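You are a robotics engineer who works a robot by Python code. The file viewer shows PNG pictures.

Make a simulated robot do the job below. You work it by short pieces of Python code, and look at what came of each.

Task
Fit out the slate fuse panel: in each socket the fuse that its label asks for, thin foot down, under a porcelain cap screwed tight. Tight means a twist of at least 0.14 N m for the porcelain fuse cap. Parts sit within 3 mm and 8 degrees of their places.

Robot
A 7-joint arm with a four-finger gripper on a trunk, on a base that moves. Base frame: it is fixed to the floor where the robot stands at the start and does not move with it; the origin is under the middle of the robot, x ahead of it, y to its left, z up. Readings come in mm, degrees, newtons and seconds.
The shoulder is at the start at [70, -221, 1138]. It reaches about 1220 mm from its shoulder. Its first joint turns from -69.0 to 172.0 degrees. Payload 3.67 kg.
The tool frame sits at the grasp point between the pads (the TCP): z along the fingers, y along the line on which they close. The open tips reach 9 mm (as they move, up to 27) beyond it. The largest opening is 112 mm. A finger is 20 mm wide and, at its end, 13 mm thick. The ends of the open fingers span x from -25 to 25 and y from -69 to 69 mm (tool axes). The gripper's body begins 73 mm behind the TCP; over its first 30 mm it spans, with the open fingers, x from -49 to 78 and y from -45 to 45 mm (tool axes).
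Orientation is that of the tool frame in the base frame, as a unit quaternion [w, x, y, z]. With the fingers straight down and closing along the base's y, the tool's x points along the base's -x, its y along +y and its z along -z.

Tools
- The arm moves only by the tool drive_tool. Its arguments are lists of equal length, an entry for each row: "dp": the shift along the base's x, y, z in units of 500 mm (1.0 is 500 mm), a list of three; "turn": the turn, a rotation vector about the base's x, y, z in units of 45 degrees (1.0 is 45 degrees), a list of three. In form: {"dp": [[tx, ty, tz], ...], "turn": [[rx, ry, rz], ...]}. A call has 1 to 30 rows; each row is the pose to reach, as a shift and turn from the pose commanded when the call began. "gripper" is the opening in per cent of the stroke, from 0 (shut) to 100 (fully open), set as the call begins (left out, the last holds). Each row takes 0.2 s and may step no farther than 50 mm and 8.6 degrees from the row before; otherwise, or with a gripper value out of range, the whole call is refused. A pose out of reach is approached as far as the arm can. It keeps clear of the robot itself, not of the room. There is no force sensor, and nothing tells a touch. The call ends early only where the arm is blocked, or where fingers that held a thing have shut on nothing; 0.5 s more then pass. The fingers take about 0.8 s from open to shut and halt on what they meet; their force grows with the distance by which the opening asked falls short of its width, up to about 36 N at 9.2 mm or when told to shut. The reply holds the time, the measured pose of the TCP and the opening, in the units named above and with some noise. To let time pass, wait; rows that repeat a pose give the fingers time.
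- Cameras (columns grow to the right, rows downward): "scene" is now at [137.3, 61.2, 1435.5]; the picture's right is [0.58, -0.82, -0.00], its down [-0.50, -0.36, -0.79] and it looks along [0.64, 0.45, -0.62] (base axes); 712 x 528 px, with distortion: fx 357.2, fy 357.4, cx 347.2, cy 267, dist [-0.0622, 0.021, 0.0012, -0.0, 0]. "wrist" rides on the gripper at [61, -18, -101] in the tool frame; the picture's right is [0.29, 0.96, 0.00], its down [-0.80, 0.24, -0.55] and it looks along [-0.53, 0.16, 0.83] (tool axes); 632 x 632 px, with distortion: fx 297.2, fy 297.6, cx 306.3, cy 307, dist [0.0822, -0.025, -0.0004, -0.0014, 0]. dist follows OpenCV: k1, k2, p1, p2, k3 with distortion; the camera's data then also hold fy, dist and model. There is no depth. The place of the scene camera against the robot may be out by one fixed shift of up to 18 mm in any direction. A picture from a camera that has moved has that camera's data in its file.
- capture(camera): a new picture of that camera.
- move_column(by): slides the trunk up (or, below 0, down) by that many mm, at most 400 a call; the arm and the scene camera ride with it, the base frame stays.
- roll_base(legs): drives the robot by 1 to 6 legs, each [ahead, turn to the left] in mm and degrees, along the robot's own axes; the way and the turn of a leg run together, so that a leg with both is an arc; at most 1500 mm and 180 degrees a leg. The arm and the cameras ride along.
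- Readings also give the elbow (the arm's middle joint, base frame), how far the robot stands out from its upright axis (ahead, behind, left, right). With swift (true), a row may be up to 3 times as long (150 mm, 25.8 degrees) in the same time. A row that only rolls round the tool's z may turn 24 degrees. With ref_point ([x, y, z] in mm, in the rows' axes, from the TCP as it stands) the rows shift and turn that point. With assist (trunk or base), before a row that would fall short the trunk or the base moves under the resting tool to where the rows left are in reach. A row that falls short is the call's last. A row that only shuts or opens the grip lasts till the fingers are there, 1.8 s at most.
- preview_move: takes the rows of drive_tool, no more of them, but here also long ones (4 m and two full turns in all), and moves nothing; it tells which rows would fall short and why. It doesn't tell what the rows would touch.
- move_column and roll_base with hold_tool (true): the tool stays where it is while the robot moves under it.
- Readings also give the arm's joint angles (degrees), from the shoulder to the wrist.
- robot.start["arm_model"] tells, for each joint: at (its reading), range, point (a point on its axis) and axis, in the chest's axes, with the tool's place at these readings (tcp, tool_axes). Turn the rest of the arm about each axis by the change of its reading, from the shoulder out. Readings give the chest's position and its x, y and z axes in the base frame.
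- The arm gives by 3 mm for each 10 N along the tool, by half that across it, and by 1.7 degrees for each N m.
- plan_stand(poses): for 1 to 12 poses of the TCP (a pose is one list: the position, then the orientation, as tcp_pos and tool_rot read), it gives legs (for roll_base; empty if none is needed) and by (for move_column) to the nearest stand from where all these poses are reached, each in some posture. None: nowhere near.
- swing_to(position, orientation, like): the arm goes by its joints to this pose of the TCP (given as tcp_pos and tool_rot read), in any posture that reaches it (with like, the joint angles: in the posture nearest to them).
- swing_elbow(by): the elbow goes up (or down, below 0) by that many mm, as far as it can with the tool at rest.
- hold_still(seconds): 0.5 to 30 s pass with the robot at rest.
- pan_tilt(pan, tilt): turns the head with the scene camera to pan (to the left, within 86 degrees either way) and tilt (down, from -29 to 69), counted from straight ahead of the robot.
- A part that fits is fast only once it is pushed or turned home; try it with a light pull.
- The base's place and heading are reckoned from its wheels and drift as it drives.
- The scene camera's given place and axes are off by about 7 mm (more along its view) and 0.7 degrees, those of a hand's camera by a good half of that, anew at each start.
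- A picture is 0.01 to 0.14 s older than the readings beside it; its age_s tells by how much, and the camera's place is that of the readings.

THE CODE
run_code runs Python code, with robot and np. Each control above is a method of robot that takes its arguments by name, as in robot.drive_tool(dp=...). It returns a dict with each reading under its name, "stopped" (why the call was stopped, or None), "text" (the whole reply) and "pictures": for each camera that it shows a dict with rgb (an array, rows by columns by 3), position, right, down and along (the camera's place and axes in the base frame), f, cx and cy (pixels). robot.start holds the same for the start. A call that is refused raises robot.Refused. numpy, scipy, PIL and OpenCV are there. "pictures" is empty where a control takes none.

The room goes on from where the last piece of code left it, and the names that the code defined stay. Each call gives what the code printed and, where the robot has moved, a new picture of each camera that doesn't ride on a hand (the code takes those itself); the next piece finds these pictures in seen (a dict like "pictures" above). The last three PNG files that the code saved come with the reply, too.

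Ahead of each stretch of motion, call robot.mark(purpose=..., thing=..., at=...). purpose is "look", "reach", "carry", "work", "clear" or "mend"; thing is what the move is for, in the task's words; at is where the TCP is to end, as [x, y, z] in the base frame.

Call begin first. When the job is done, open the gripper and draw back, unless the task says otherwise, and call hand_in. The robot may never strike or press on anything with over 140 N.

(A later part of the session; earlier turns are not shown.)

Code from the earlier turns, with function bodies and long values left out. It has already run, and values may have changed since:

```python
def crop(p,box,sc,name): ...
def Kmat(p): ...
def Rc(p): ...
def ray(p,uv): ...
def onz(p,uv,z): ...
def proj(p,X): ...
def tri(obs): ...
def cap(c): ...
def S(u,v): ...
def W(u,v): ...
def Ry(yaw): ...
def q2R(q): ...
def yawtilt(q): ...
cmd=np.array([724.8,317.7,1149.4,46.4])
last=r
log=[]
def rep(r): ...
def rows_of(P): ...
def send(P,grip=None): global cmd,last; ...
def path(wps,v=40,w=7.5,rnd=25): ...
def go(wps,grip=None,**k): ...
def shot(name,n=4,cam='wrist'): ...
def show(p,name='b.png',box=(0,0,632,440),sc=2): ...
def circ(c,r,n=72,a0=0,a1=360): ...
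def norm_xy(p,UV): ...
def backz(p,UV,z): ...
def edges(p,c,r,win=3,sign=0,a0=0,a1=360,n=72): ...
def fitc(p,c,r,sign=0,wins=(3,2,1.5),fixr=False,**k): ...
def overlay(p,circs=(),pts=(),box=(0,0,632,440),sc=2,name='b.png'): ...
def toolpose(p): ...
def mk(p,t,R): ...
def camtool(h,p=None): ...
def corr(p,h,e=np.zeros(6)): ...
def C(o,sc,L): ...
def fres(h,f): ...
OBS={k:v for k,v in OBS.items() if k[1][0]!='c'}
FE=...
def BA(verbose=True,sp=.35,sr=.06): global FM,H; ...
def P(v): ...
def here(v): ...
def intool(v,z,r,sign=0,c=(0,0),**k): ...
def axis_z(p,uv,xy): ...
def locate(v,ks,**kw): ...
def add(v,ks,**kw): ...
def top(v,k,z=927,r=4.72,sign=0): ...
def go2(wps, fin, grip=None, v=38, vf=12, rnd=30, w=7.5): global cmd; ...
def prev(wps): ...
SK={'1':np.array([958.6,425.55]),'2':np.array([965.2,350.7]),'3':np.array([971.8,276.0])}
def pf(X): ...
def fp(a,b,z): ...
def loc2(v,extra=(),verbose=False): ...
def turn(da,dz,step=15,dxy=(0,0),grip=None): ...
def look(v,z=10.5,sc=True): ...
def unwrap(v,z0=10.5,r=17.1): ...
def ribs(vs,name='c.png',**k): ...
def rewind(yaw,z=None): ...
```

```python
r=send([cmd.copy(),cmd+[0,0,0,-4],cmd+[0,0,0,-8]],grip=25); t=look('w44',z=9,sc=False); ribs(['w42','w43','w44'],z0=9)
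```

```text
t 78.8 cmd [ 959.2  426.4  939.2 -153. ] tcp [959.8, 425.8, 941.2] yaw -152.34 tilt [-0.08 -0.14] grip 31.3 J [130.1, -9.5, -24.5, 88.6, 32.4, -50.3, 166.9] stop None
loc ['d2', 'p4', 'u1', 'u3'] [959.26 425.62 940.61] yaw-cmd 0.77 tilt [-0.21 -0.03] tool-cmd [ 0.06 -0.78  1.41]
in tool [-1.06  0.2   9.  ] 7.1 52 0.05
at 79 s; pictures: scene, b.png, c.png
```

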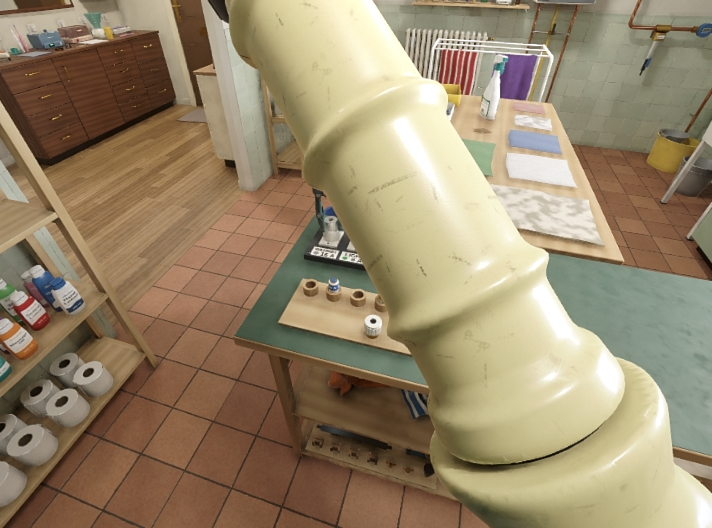

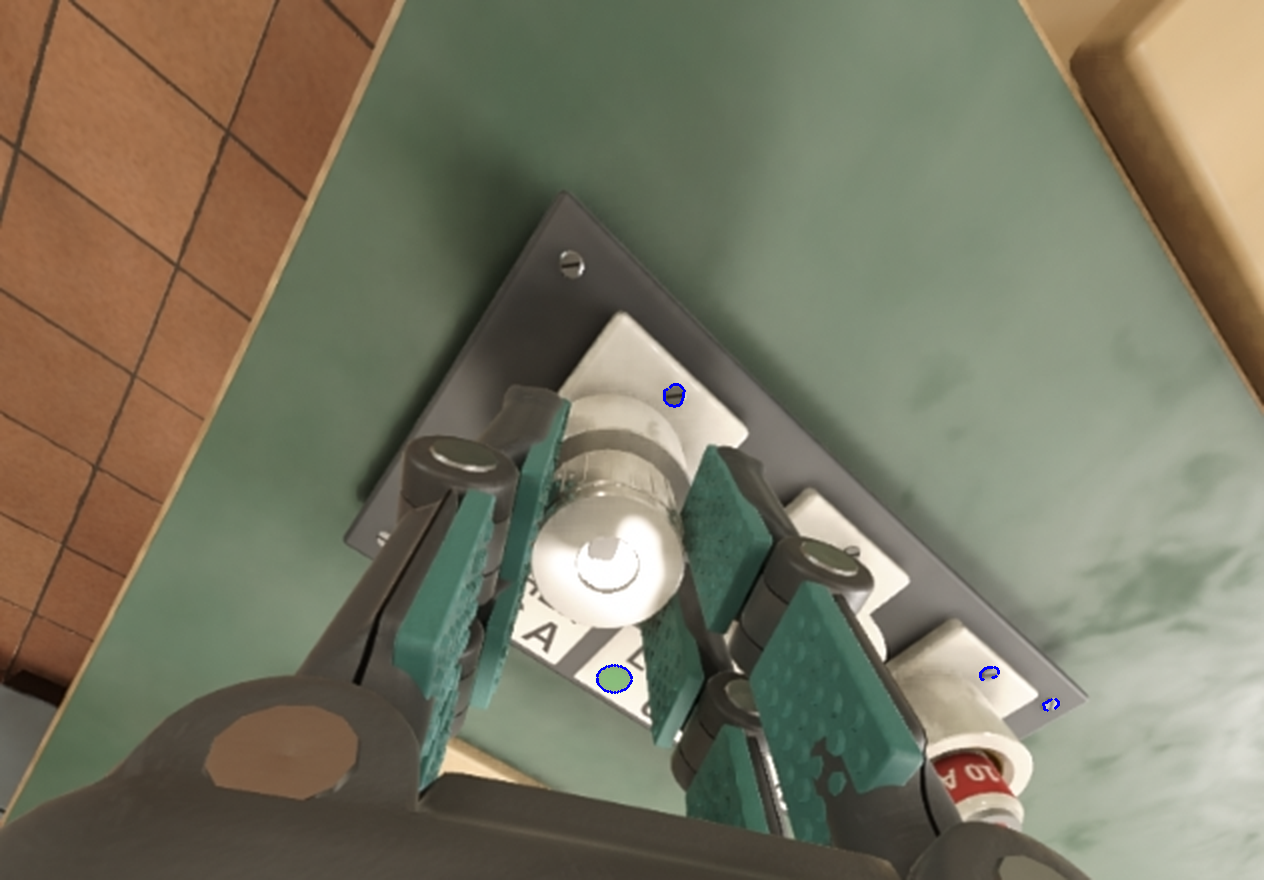

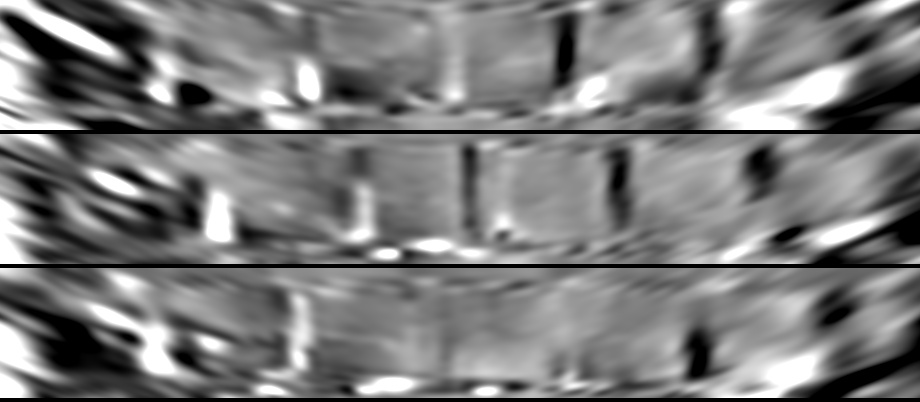

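```python
def send(P,grip=None,swift=False):
    global cmd,last
    dp,tn=rows_of(P); kw={} if grip is None else {'gripper':grip/112*100}
    if swift: kw['swift']=True
    r=robot.drive_tool(dp=dp,turn=tn,**kw); cmd=np.array(P[-1],float); last=r; log.append((cmd.copy(),{k:v for k,v in r.items() if k!='pictures'})); rep(r)
    if r['stopped']: print(r['text'])
    return r
def tocap(xy,yaw):
    y0=cmd[3]
    A=path([[cmd[0],cmd[1],992,y0+.17*(yaw-y0)],[xy[0],xy[1],975,yaw-12],[xy[0],xy[1],938,yaw]],v=30,w=19,rnd=22)
    dp,tn_=rows_of(A); pv=robot.preview_move(dp=dp,turn=tn_)['text']; print(len(A),pv); assert 'every row' in pv
    try: return send(A)
    except robot.Refused as e:
        print('refused',e); return send(A,swift=True)
robot.mark(purpose='clear',thing='porcelain cap on the WASHER socket',at=[959.2,426.4,990])
r=send([cmd.copy()],grip=46)
robot.mark(purpose='reach',thing='second porcelain cap',at=[712,234.3,908])
r=tocap([713,234.7],215)
a=shot('w45'); t=locate('w45',['c2','yellow','blue']); print(last['text'])
overlay(P('w45'),circs=[(FE[k][:3],FE[k][3]) for k in ('c2','c3','blue','yellow')],pts=[E for k,E in OBS.items() if k[0]=='w45'])
b=shot('sc45',cam='scene'); crop(b,(280,190,440,360),6,'a.png')
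```

```text
t 79.5 cmd [ 959.2  426.4  939.2 -153. ] tcp [959.2, 426.2, 939.7] yaw -152.93 tilt [-0.11 -0.03] grip 45.8 J [130.0, -9.6, -24.6, 88.7, 32.6, -50.3, 167.4] stop None
22 every row is in reach
refused row 2 steps farther than a row can; nothing moved
t 84.8 cmd [713.  234.7 938.  215. ] tcp [712.6, 235.0, 937.8] yaw -144.98 tilt [ 0.25 -0.04] grip 45.8 J [148.5, 53.3, 23.5, 134.5, -75.1, -59.7, -110.8] stop None
  w45 c2 [712.55 235.09 897.44] 6.61 61 0.11 d [0.55 0.84] 
  w45 yellow [790.39 237.21 907.54] 4.78 68 0.03 d [-0.01  1.2 ] 
blue fail
located [711.71 234.51 939.06] yaw -145.34 [0.19 0.  ] tool-cmd [-1.29 -0.19  1.06]
clock: 84.8
tcp_pos: [712.6, 235.0, 937.8]
tool_rot: [-0.001, 0.954, 0.301, -0.002]
grip_width: 45.8
joint angles: [148.5, 53.3, 23.5, 134.5, -75.1, -59.7, -110.8]
elbow: [781.3, -181.7, 1394.3]
joints allow a turn about the tool's z of: [360.0, -60.0]
trunk travel left (down, up): [-586.0, 254.0]
robot x, y, heading: [143.3, 61.3, 46.2]
stands out: [609.0, 280.0, 300.0, 727.0]
chest position: [142.4, 60.3, 1137.9]
chest axes: [[0.6907, 0.7232, -0.0001], [-0.7232, 0.6907, 0.0005], [0.0004, -0.0002, 1.0]]
head pan, tilt: [-25.9, 41.9]
at 85 s; pictures: scene, b.png, a.png
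```

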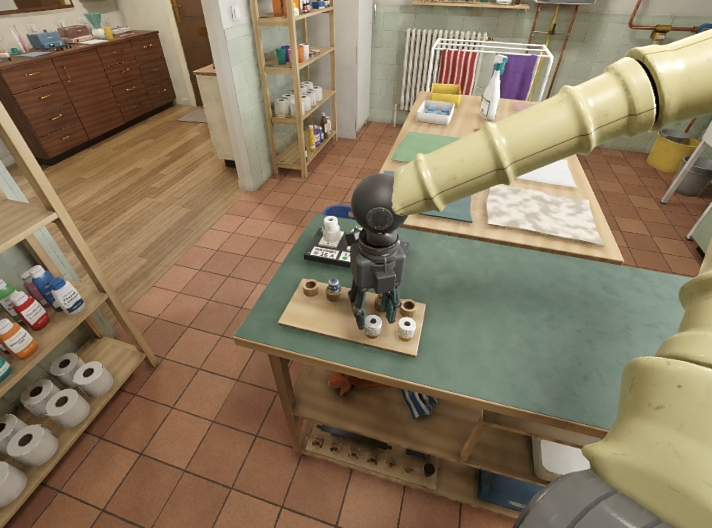

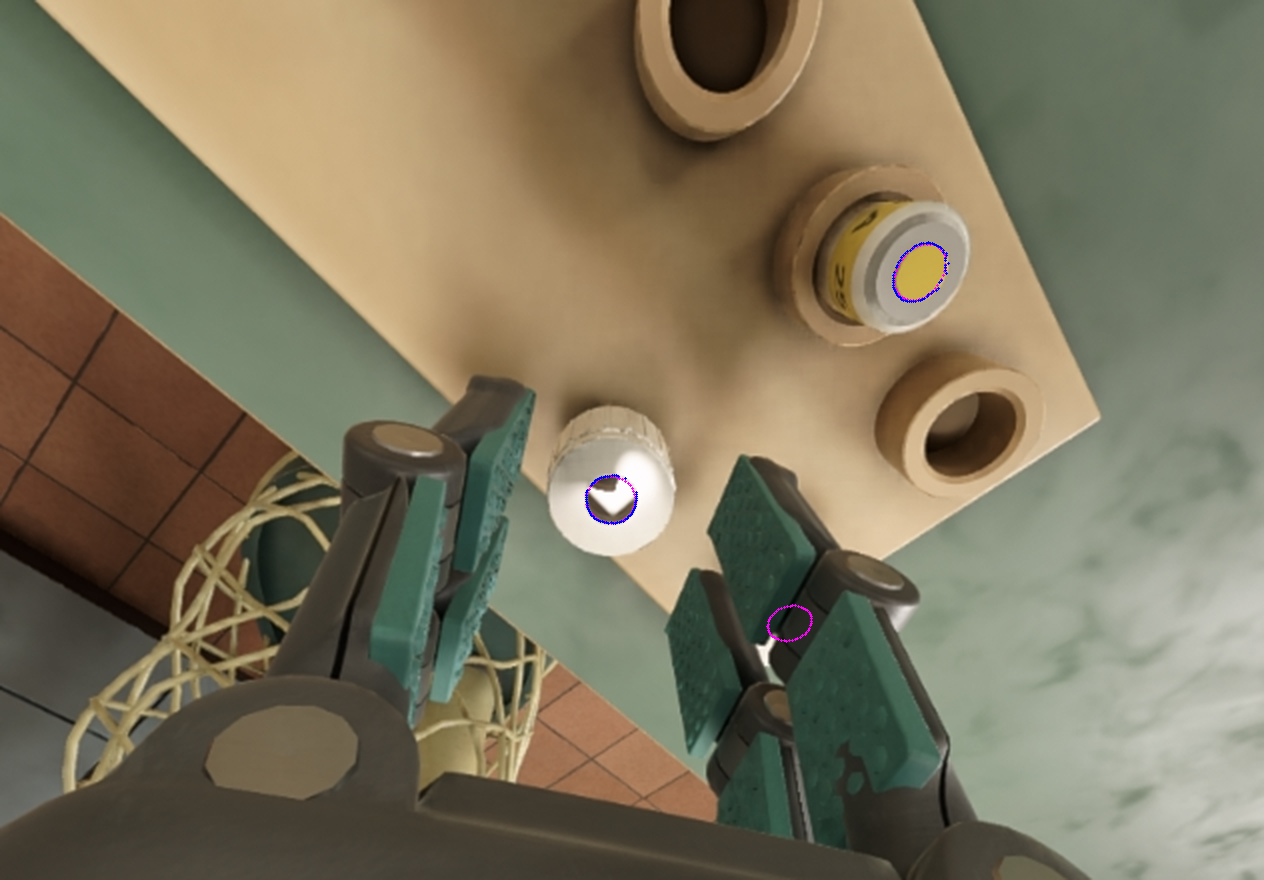

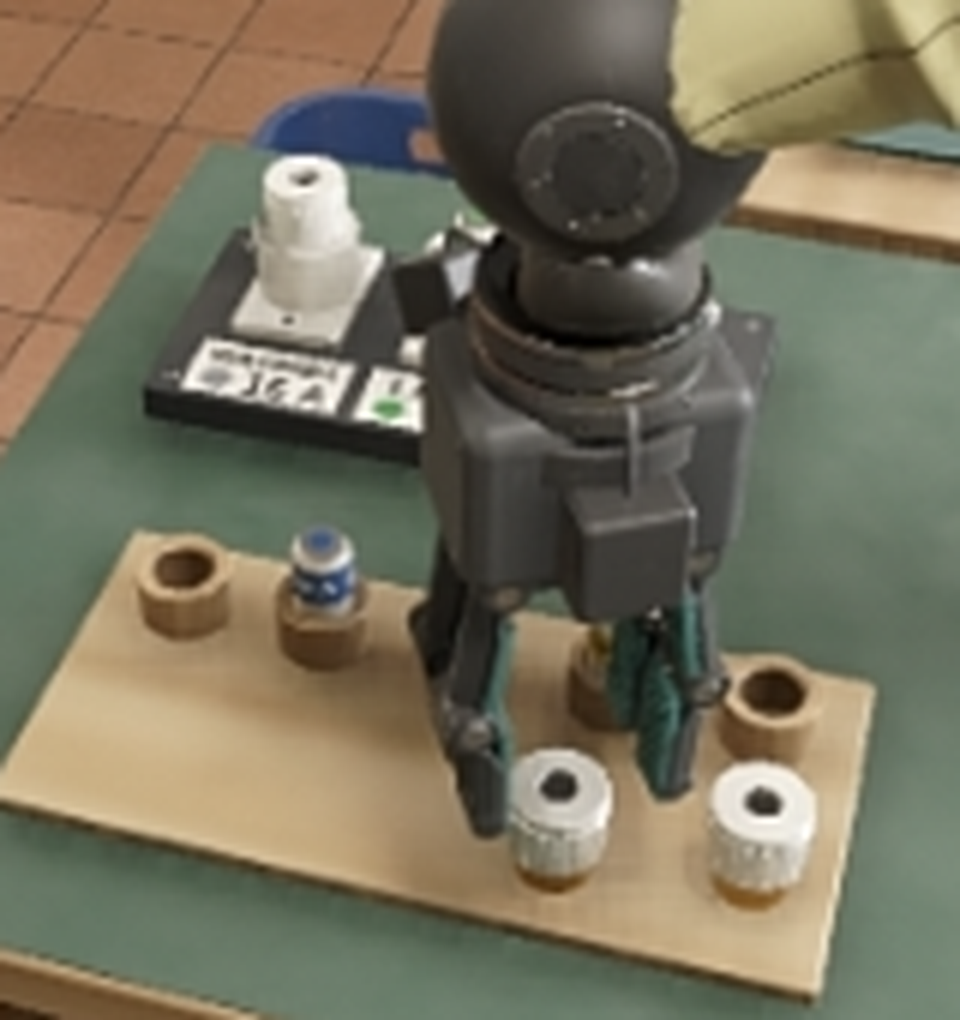

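```python
r=go([[713.2,234.5,907,215]],v=16)
a=shot('w46'); t=locate('w46',['c2','yellow']); c,r_,E=intool('w46',t[2]-897.4,6.5,sign=1)
assert np.linalg.norm(c[:2])<2.5
d=FE['c2'][:2]-t[:2]
r=send([cmd+np.r_[d*.8,0,0]]*2,grip=28.5)
a=shot('w47'); t=locate('w47',['yellow']); zc=t[2]-897.4; c,r_,E=intool('w47',zc,6.5,sign=1)
assert 30.5<r['grip_width']<34 and np.linalg.norm(c[:2])<1.2
robot.mark(purpose='carry',thing='porcelain cap to the LIGHT socket',at=[965.2,350.7,953])
r=go2([[cmd[0],cmd[1],990,216],[966.0,351.8,1010,223]],[966.0,351.8,985,223],rnd=45)
t=look('w48',z=zc); print(last['text'])
```

```text
t 86.1 cmd [713.2 234.5 907.  215. ] tcp [713.2, 235.1, 909.0] yaw -145.09 tilt [ 0.25 -0.04] grip 45.8 J [144.9, 52.9, 22.9, 134.4, -78.8, -57.2, -109.0] stop None
  w46 c2 [712.95 235.5  897.44] 6.55 67 0.09 d [0.95 1.24] 
  w46 yellow [791.23 237.77 907.54] 4.79 71 0.03 d [0.84 1.76] 
located [712.54 234.77 908.78] yaw -145.19 [0.13 0.03] tool-cmd [-0.66  0.27  1.78]
in tool [-0.74  0.25 11.38] 6.54 66 0.09
t 86.8 cmd [712.77 234.09 907.   215.  ] tcp [712.5, 232.3, 908.0] yaw -144.98 tilt [ 0.25 -0.04] grip 31.8 J [145.0, 53.0, 22.8, 134.6, -78.9, -57.2, -108.9] stop None
  w47 yellow [790.53 237.14 907.54] 4.75 71 0.03 d [0.14 1.13] 
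located [712.77 232.65 906.76] yaw -145.06 [0.2  0.14] tool-cmd [-0.   -1.44 -0.24]
in tool [0.51 0.13 9.36] 6.51 70 0.05
t 90.1 cmd [966.  351.8 985.  223. ] tcp [965.2, 349.8, 985.2] yaw -137.18 tilt [-0.15  0.06] grip 31.8 J [133.0, 46.0, 33.5, 94.6, -61.5, -67.9, -147.9] stop None
loc ['d1', 'p1', 'u1', 'u2'] [965.74 350.95 985.58] yaw-cmd -0.17 tilt [-0.17 -0.01] tool-cmd [-0.26 -0.85  0.58]
in tool [ 0.25 -0.2   9.36] 6.69 64 0.12
clock: 90.1
tcp_pos: [965.2, 349.8, 985.2]
tool_rot: [0.001, 0.931, 0.365, 0.001]
grip_width: 31.8
joint angles: [133.0, 46.0, 33.5, 94.6, -61.5, -67.9, -147.9]
elbow: [813.5, -74.5, 1370.7]
joints allow a turn about the tool's z of: [360.0, -20.0]
trunk travel left (down, up): [-586.0, 254.0]
robot x, y, heading: [143.3, 61.3, 46.2]
stands out: [867.0, 280.0, 300.0, 680.0]
chest position: [142.4, 61.8, 1138.8]
chest axes: [[0.6906, 0.7232, -0.0003], [-0.7232, 0.6906, 0.0006], [0.0007, -0.0002, 1.0]]
head pan, tilt: [-25.9, 41.9]
at 90 s; pictures: scene, b.png, a.png
```

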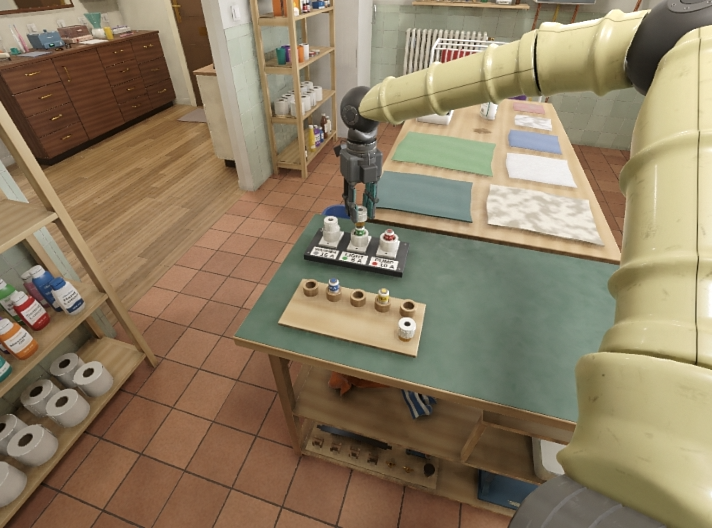

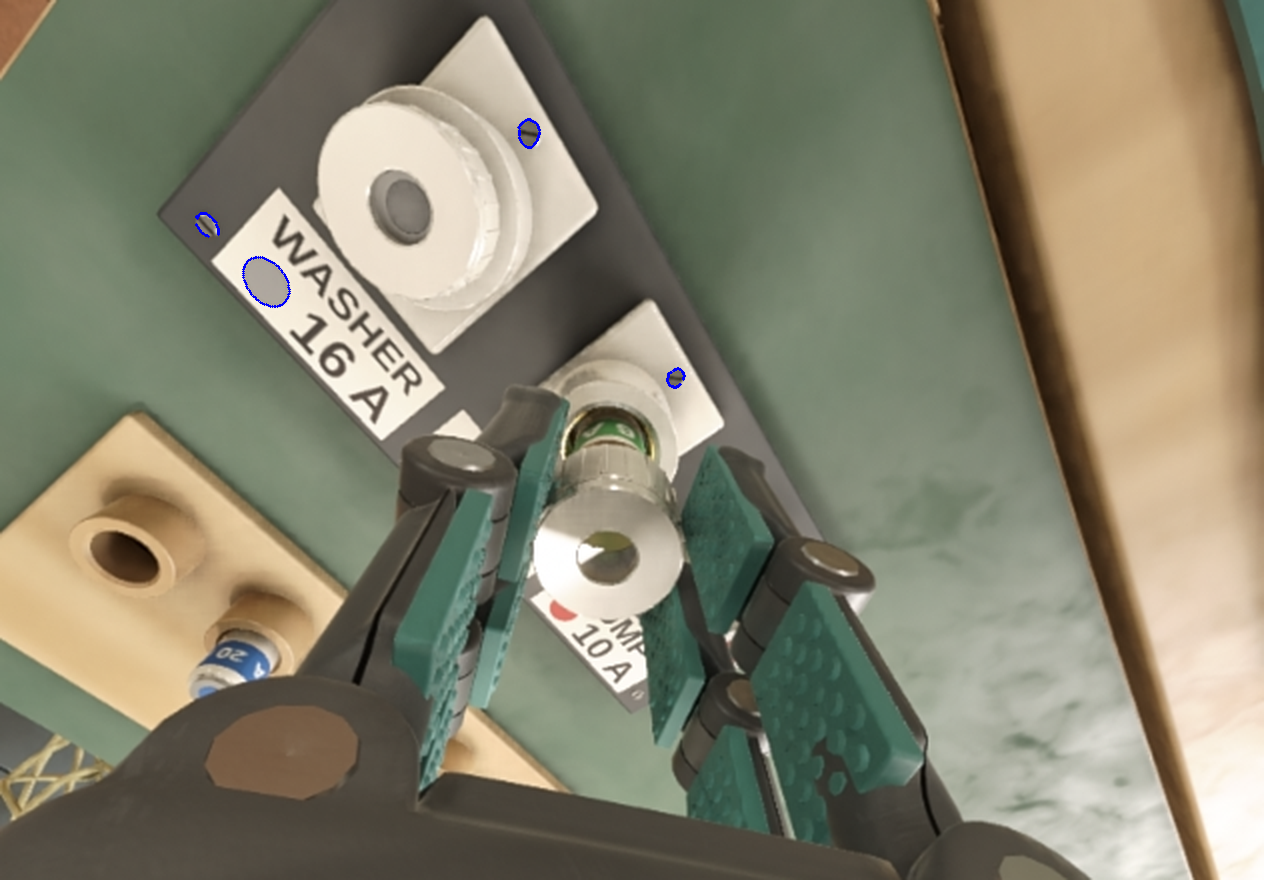

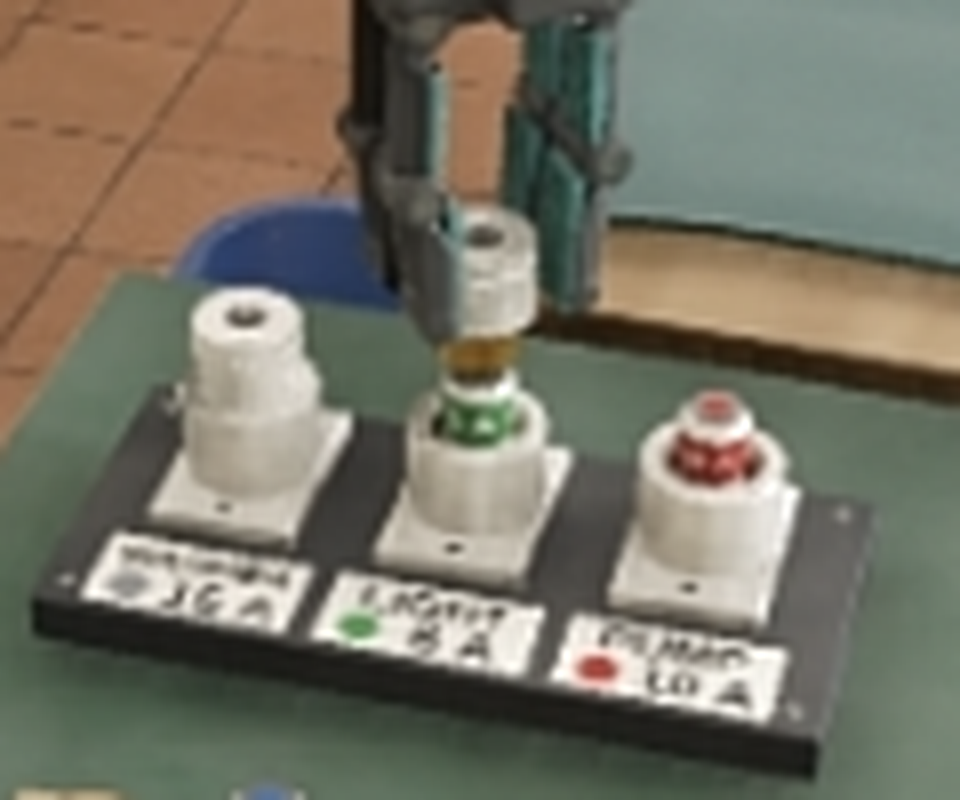

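```python
def sweep(da,dz,dxy=(0,0),step=19):
    n=int(np.ceil(abs(da)/step))+1; wt=np.r_[.5,np.ones(n-2),.5]; u=np.cumsum(wt)/wt.sum()
    return send([cmd+np.r_[dxy[0]*min(1,3*x),dxy[1]*min(1,3*x),dz*x,da*x] for x in u])
xy=np.array([965.65,351.6])
r=go([[*xy,981,223],[*xy,950.8,223]],v=7,rnd=2)
t=look('w49',z=10.1,sc=False)
assert 952<t[2]<954.8 and np.linalg.norm(t[:2]-SK['2'])<1.2
robot.mark(purpose='work',thing='screw the porcelain cap into the LIGHT socket',at=[965.2,350.7,941])
r=sweep(-370,-3.9); t=look('w50',z=10.1); ribs(['w48','w49','w50'],z0=10); print(last['text'])
```

```text
t 91.6 cmd [965.65 351.6  950.8  223.  ] tcp [965.6, 351.2, 954.6] yaw -137.18 tilt [-0.26  0.02] grip 31.8 J [131.0, 45.7, 32.6, 95.0, -62.5, -65.1, -147.3] stop None
loc ['d1', 'd3', 'p1', 'u1', 'u2'] [965.3  350.87 954.46] yaw-cmd -0.20 tilt [-0.26  0.01] tool-cmd [-0.35 -0.73  3.66]
in tool [-0.1  -0.03 10.1 ] 6.68 60 0.12
t 96.3 cmd [ 965.65  351.6   946.9  -147.  ] tcp [965.4, 351.4, 949.8] yaw -146.86 tilt [-0.25  0.04] grip 31.8 J [131.2, -10.6, -31.8, 95.2, 40.1, -50.5, 149.9] stop None
loc ['d1', 'd3', 'p1', 'p4', 'u1', 'u2'] [965.02 350.89 949.62] yaw-cmd 0.25 tilt [-0.37  0.08] tool-cmd [-0.63 -0.71  2.72]
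in tool [-0.27  0.21 10.1 ] 6.92 66 0.13
clock: 96.3
tcp_pos: [965.4, 351.4, 949.8]
tool_rot: [0.001, 0.958, 0.285, 0.002]
grip_width: 31.8
joint angles: [131.2, -10.6, -31.8, 95.2, 40.1, -50.5, 149.9]
elbow: [574.9, 307.8, 1453.6]
joints allow a turn about the tool's z of: [30.0, -360.0]
trunk travel left (down, up): [-586.0, 254.0]
robot x, y, heading: [143.3, 61.3, 46.2]
stands out: [867.0, 280.0, 300.0, 464.0]
chest position: [141.9, 62.0, 1138.7]
chest axes: [[0.6906, 0.7232, -0.0002], [-0.7232, 0.6906, 0.0001], [0.0002, 0.0, 1.0]]
head pan, tilt: [-25.9, 41.9]
at 96 s; pictures: scene, b.png, a.png, c.png
```

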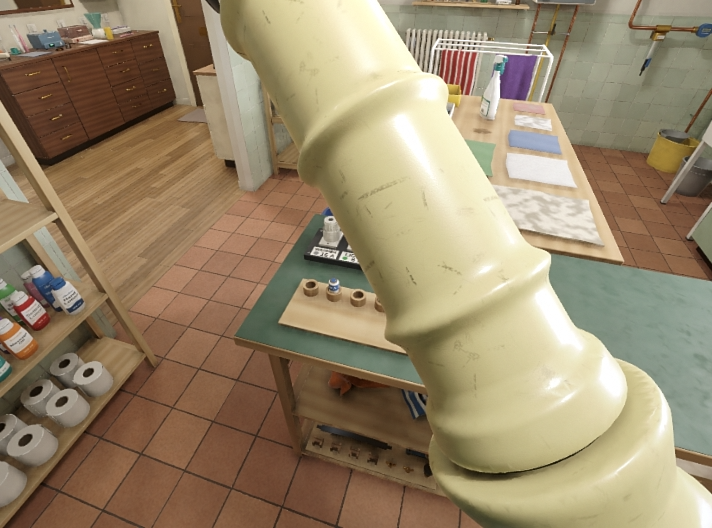

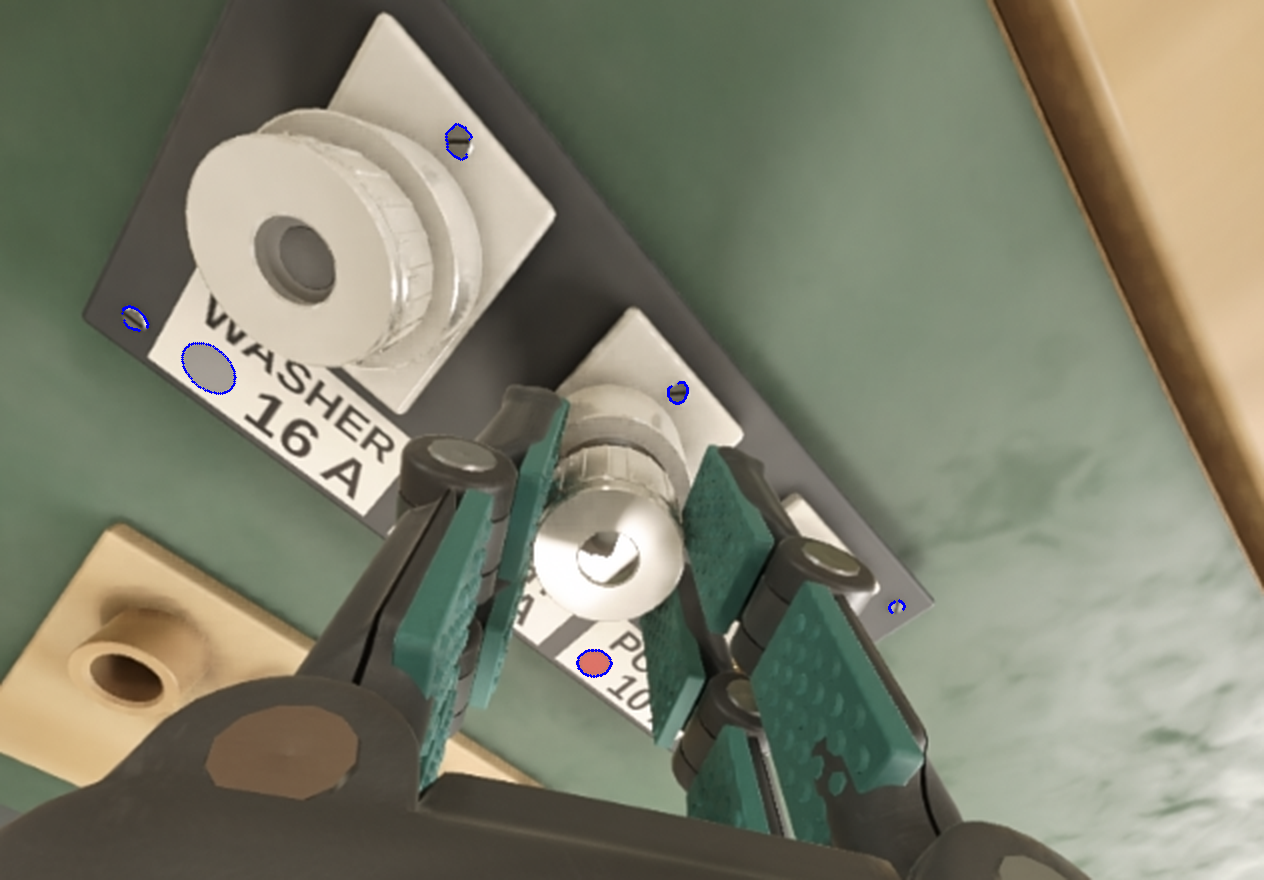

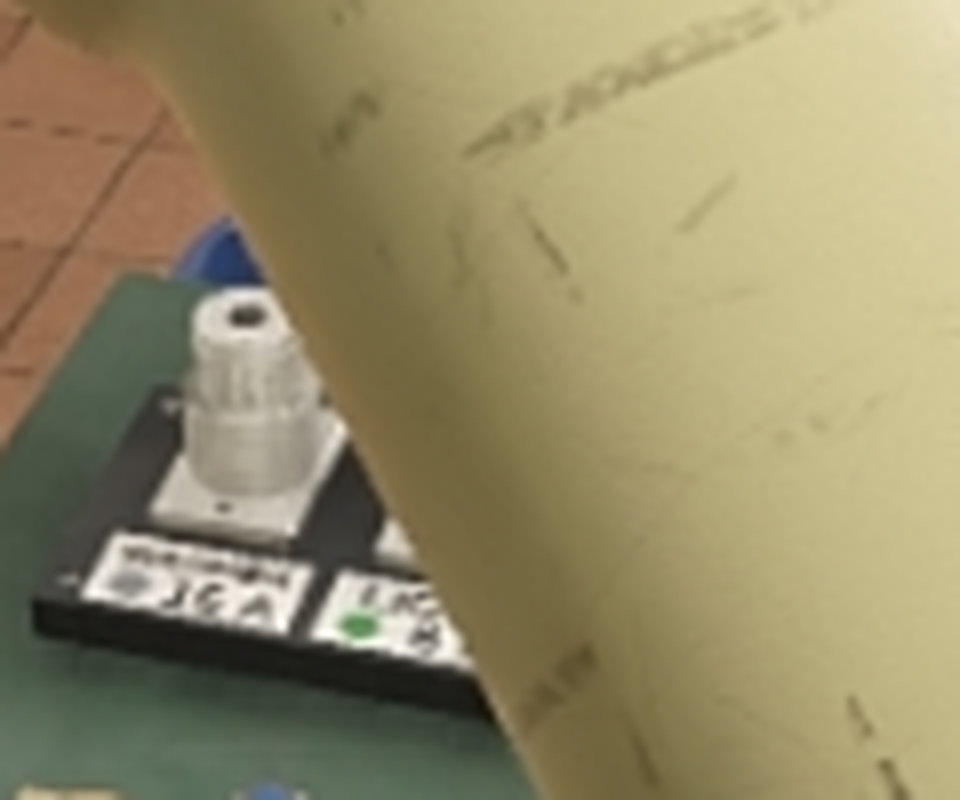

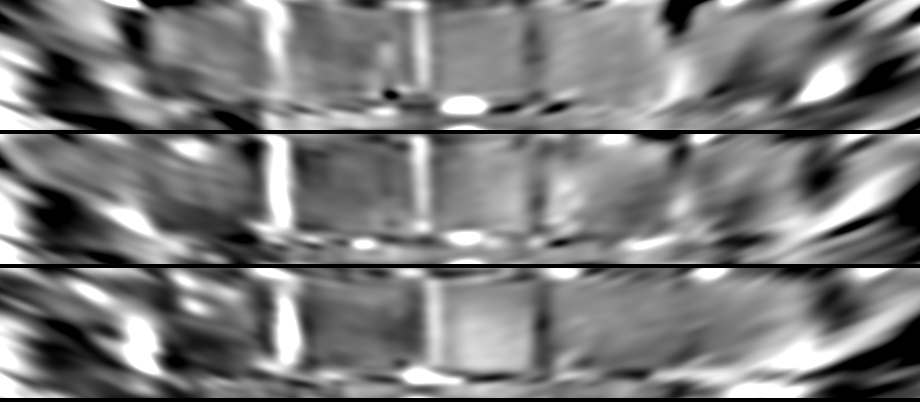

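```python
r=rewind(213,948.6); t=look('w51',z=10,sc=False)
assert np.linalg.norm(t[:2]-SK['2'])<1.8
r=send([cmd+np.r_[.6*(SK['2']-t[:2]),0,0]]*2,grip=28.5); t=look('w52',z=10,sc=False)
r=sweep(-360,-4.9,dxy=xy-cmd[:2]); t=look('w53',z=10,sc=False); ribs(['w50','w52','w53'],z0=10)
```

```text
t 100.7 cmd [965.65 351.6  948.6  213.  ] tcp [965.1, 352.6, 950.4] yaw -147.01 tilt [0.11 0.03] grip 45.9 J [131.2, 45.1, 31.6, 94.9, -61.4, -64.4, -138.2] stop None
loc ['d1', 'd3', 'p1', 'u1', 'u2'] [964.87 351.54 950.37] yaw-cmd 0.04 tilt [0.11 0.11] tool-cmd [-0.78 -0.06  1.77]
in tool [ 0.17  0.76 10.  ] 6.85 59 0.12
t 101.4 cmd [965.85 351.1  948.6  213.  ] tcp [966.4, 351.0, 949.6] yaw -146.90 tilt [ 0.25 -0.04] grip 31.6 J [131.3, 45.2, 31.6, 94.9, -61.4, -64.3, -138.3] stop None
loc ['d1', 'd3', 'p4', 'u1', 'u2'] [965.56 350.78 949.9 ] yaw-cmd 0.08 tilt [ 0.15 -0.05] tool-cmd [-0.29 -0.31  1.3 ]
in tool [-0.5   0.03 10.  ] 6.85 66 0.14
t 105.8 cmd [ 965.65  351.6   943.7  -147.  ] tcp [965.4, 351.4, 945.4] yaw -147.48 tilt [ 0.03 -0.11] grip 31.6 J [131.1, -10.2, -31.3, 95.1, 39.7, -50.2, 150.7] stop None
loc ['d1', 'd3', 'p1', 'p4', 'u1', 'u2'] [965.34 350.73 945.93] yaw-cmd -0.25 tilt [-0.11 -0.12] tool-cmd [-0.31 -0.87  2.23]
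in tool [-0.34  0.09 10.  ] 7.01 56 0.05
at 106 s; pictures: scene, b.png, c.png
```

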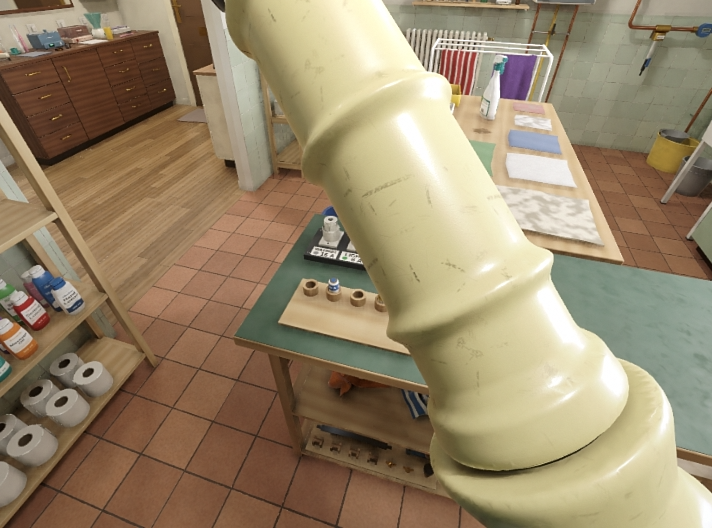

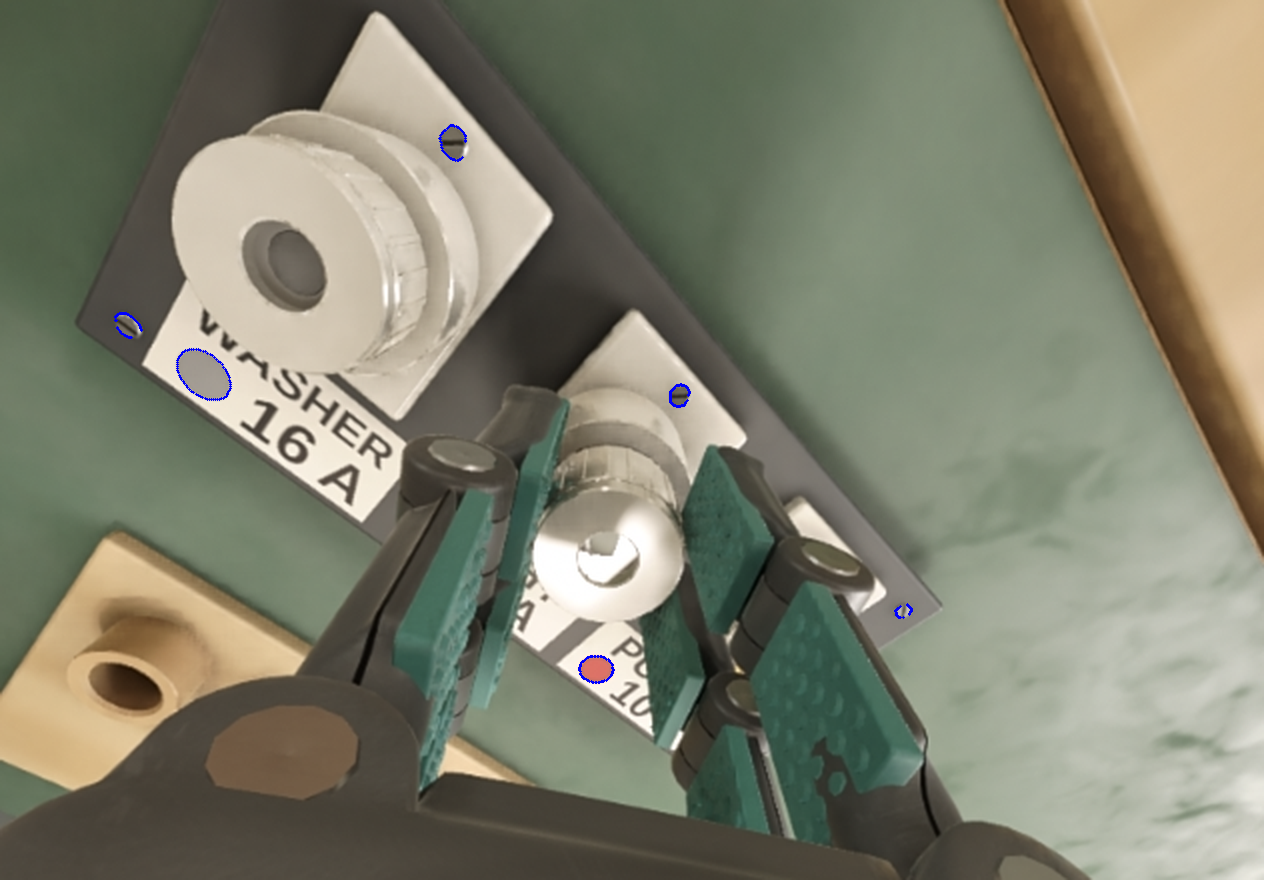

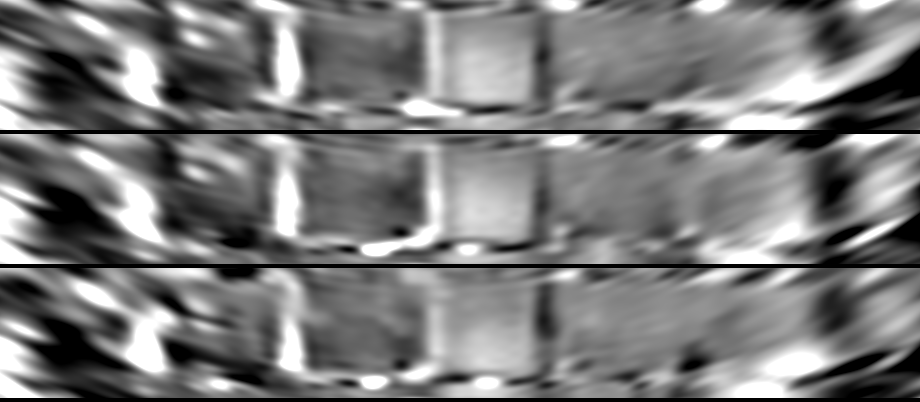

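```python
def lastsweep(da,dz,dxy):
    wt=np.r_[9,np.full(15,19.),15,12,9,8,7,6,5,4]; u=np.cumsum(wt)/wt.sum()
    return send([cmd+np.r_[dxy[0]*min(1,3*x),dxy[1]*min(1,3*x),dz*x,da*x] for x in u])
r=rewind(213,944.6); t=look('w54',z=10,sc=False)
assert np.linalg.norm(t[:2]-SK['2'])<1.8
r=send([cmd+np.r_[.6*(SK['2']-t[:2]),0,0]]*2,grip=25.3); t=look('w55',z=10,sc=False)
r=lastsweep(-360,-4.6,xy-cmd[:2]); t=look('w56',z=10,sc=False); ribs(['w53','w55','w56'],z0=10); print(last['text'])
```

```text
t 110.3 cmd [965.65 351.6  944.6  213.  ] tcp [965.7, 352.1, 945.4] yaw -146.90 tilt [ 0. -0.] grip 45.9 J [130.8, 45.1, 31.8, 95.0, -61.9, -64.2, -138.1] stop None
loc ['d1', 'd3', 'p1', 'u1', 'u2'] [964.92 351.47 945.73] yaw-cmd 0.17 tilt [0.02 0.03] tool-cmd [-0.73 -0.13  1.13]
in tool [-0.33  1.03 10.  ] 7.0 64 0.05
t 111.0 cmd [965.82 351.14 944.6  213.  ] tcp [965.4, 351.9, 945.1] yaw -146.90 tilt [-0.07  0.22] grip 31.7 J [130.8, 45.1, 31.7, 95.0, -61.8, -64.2, -138.1] stop None
loc ['d1', 'd3', 'p1', 'p4', 'u1', 'u2'] [965.05 350.71 945.04] yaw-cmd 0.19 tilt [0.03 0.23] tool-cmd [-0.77 -0.43  0.44]
in tool [-0.44  0.18 10.  ] 7.05 53 0.09
t 116.4 cmd [ 965.65  351.6   940.   -147.  ] tcp [965.9, 350.4, 941.4] yaw -146.39 tilt [ 0. -0.] grip 31.8 J [131.0, -9.8, -30.8, 95.1, 39.1, -49.7, 150.1] stop None
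loc ['d1', 'd3', 'p1', 'p4', 'u1', 'u2'] [965.16 350.78 941.65] yaw-cmd 0.72 tilt [-0.08  0.01] tool-cmd [-0.49 -0.82  1.65]
in tool [-0.57  0.18 10.  ] 7.06 54 0.09
clock: 116.4
tcp_pos: [965.9, 350.4, 941.4]
tool_rot: [0.0, 0.957, 0.289, 0.0]
grip_width: 31.8
joint angles: [131.0, -9.8, -30.8, 95.1, 39.1, -49.7, 150.1]
elbow: [582.4, 303.6, 1452.3]
joints allow a turn about the tool's z of: [30.0, -360.0]
trunk travel left (down, up): [-586.0, 254.0]
robot x, y, heading: [143.3, 61.3, 46.2]
stands out: [868.0, 280.0, 300.0, 465.0]
chest position: [143.9, 60.8, 1137.6]
chest axes: [[0.6907, 0.7231, -0.0002], [-0.7231, 0.6907, 0.0006], [0.0006, -0.0003, 1.0]]
head pan, tilt: [-25.9, 41.9]
at 116 s; pictures: scene, b.png, c.png
```

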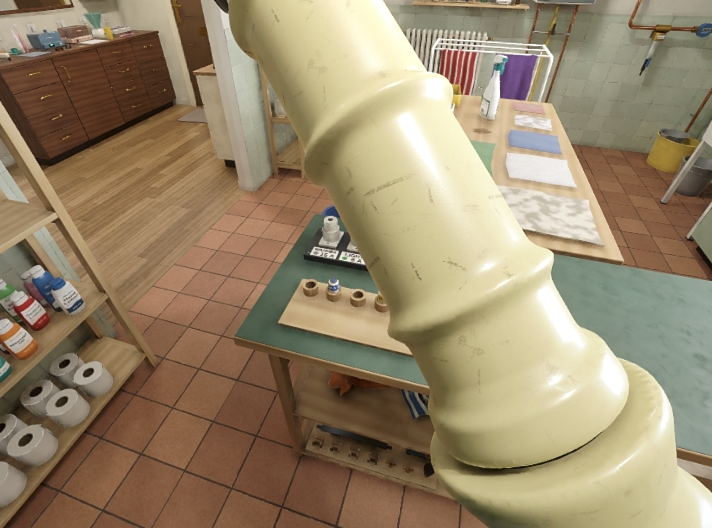

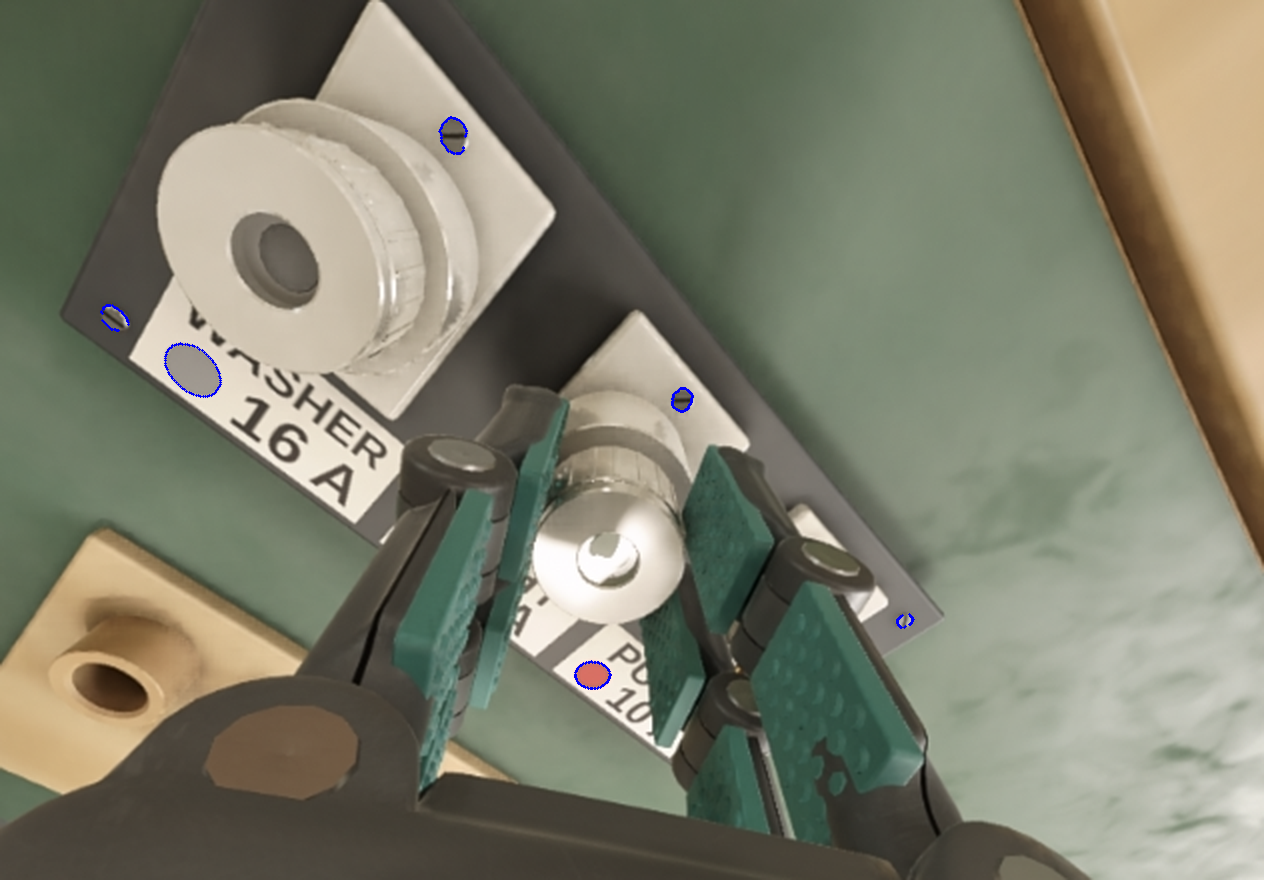

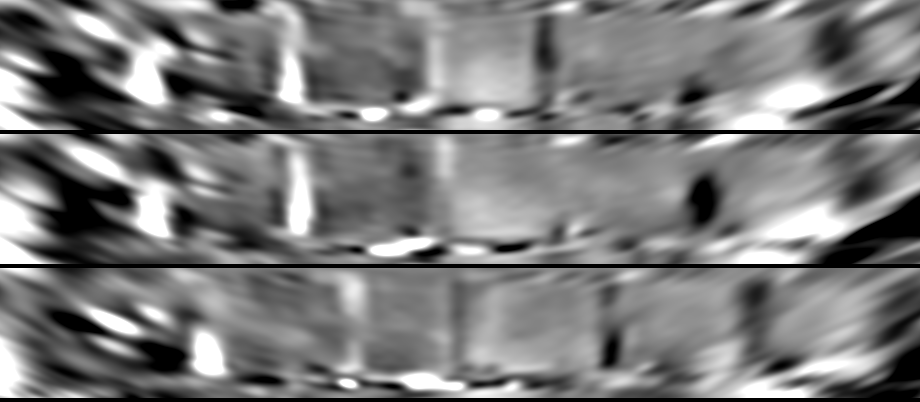

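```python
def tocap(xy,yaw):
    y0=cmd[3]
    A=path([[cmd[0],cmd[1],992,y0+.17*(yaw-y0)],[xy[0],xy[1],975,yaw-12],[xy[0],xy[1],938,yaw]],v=30,w=19,rnd=22)
    A=np.vstack([A,[[*xy,z,yaw] for z in (924,913,907)]])
    dp,tn_=rows_of(A); pv=robot.preview_move(dp=dp,turn=tn_)['text']; print(len(A),pv); assert 'every row' in pv
    return send(A,swift=True)
robot.mark(purpose='clear',thing='porcelain cap on the LIGHT socket',at=[965.6,351.6,990])
r=send([cmd.copy()],grip=46); t=look('w57',z=10,sc=False)
robot.mark(purpose='reach',thing='third porcelain cap',at=[728.9,170.7,908])
r=tocap([729.6,170.8],213)
a=shot('w58'); t=locate('w58',['c3','yellow']); c,r_,E=intool('w58',t[2]-897.4,6.5,sign=1)
overlay(P('w58'),pts=[E for k,E in OBS.items() if k[0]=='w58'])
b=shot('sc58',cam='scene'); crop(b,(280,190,440,360),6,'a.png')
```

```text
t 117.8 cmd [ 965.65  351.6   940.   -147.  ] tcp [965.5, 350.4, 941.8] yaw -147.01 tilt [ 0. -0.] grip 46.0 J [131.0, -9.8, -30.8, 95.3, 39.3, -49.6, 150.4] stop None
loc ['d1', 'd3', 'p1', 'u1', 'u2'] [964.39 349.92 941.47] yaw-cmd 0.21 tilt [-0.02  0.04] tool-cmd [-1.26 -1.68  1.47]
in tool [ 0.58 -0.04 10.  ] 7.01 62 0.1
24 every row is in reach
t 123.2 cmd [729.6 170.8 907.  213. ] tcp [730.8, 169.8, 908.4] yaw -147.12 tilt [-0.11 -0.03] grip 46.0 J [157.4, 56.0, 7.9, 137.3, -79.8, -55.5, -113.3] stop None
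  w58 c3 [729.14 171.22 897.38] 6.53 59 0.06 d [0.2  0.53] 
yellow fail
located [729.2  169.04 907.48] yaw -147.00 [-0.18  0.1 ] tool-cmd [-0.4  -1.76  0.48]
in tool [ 0.6  -1.42 10.08] 6.53 60 0.09
at 123 s; pictures: scene, b.png, a.png
```

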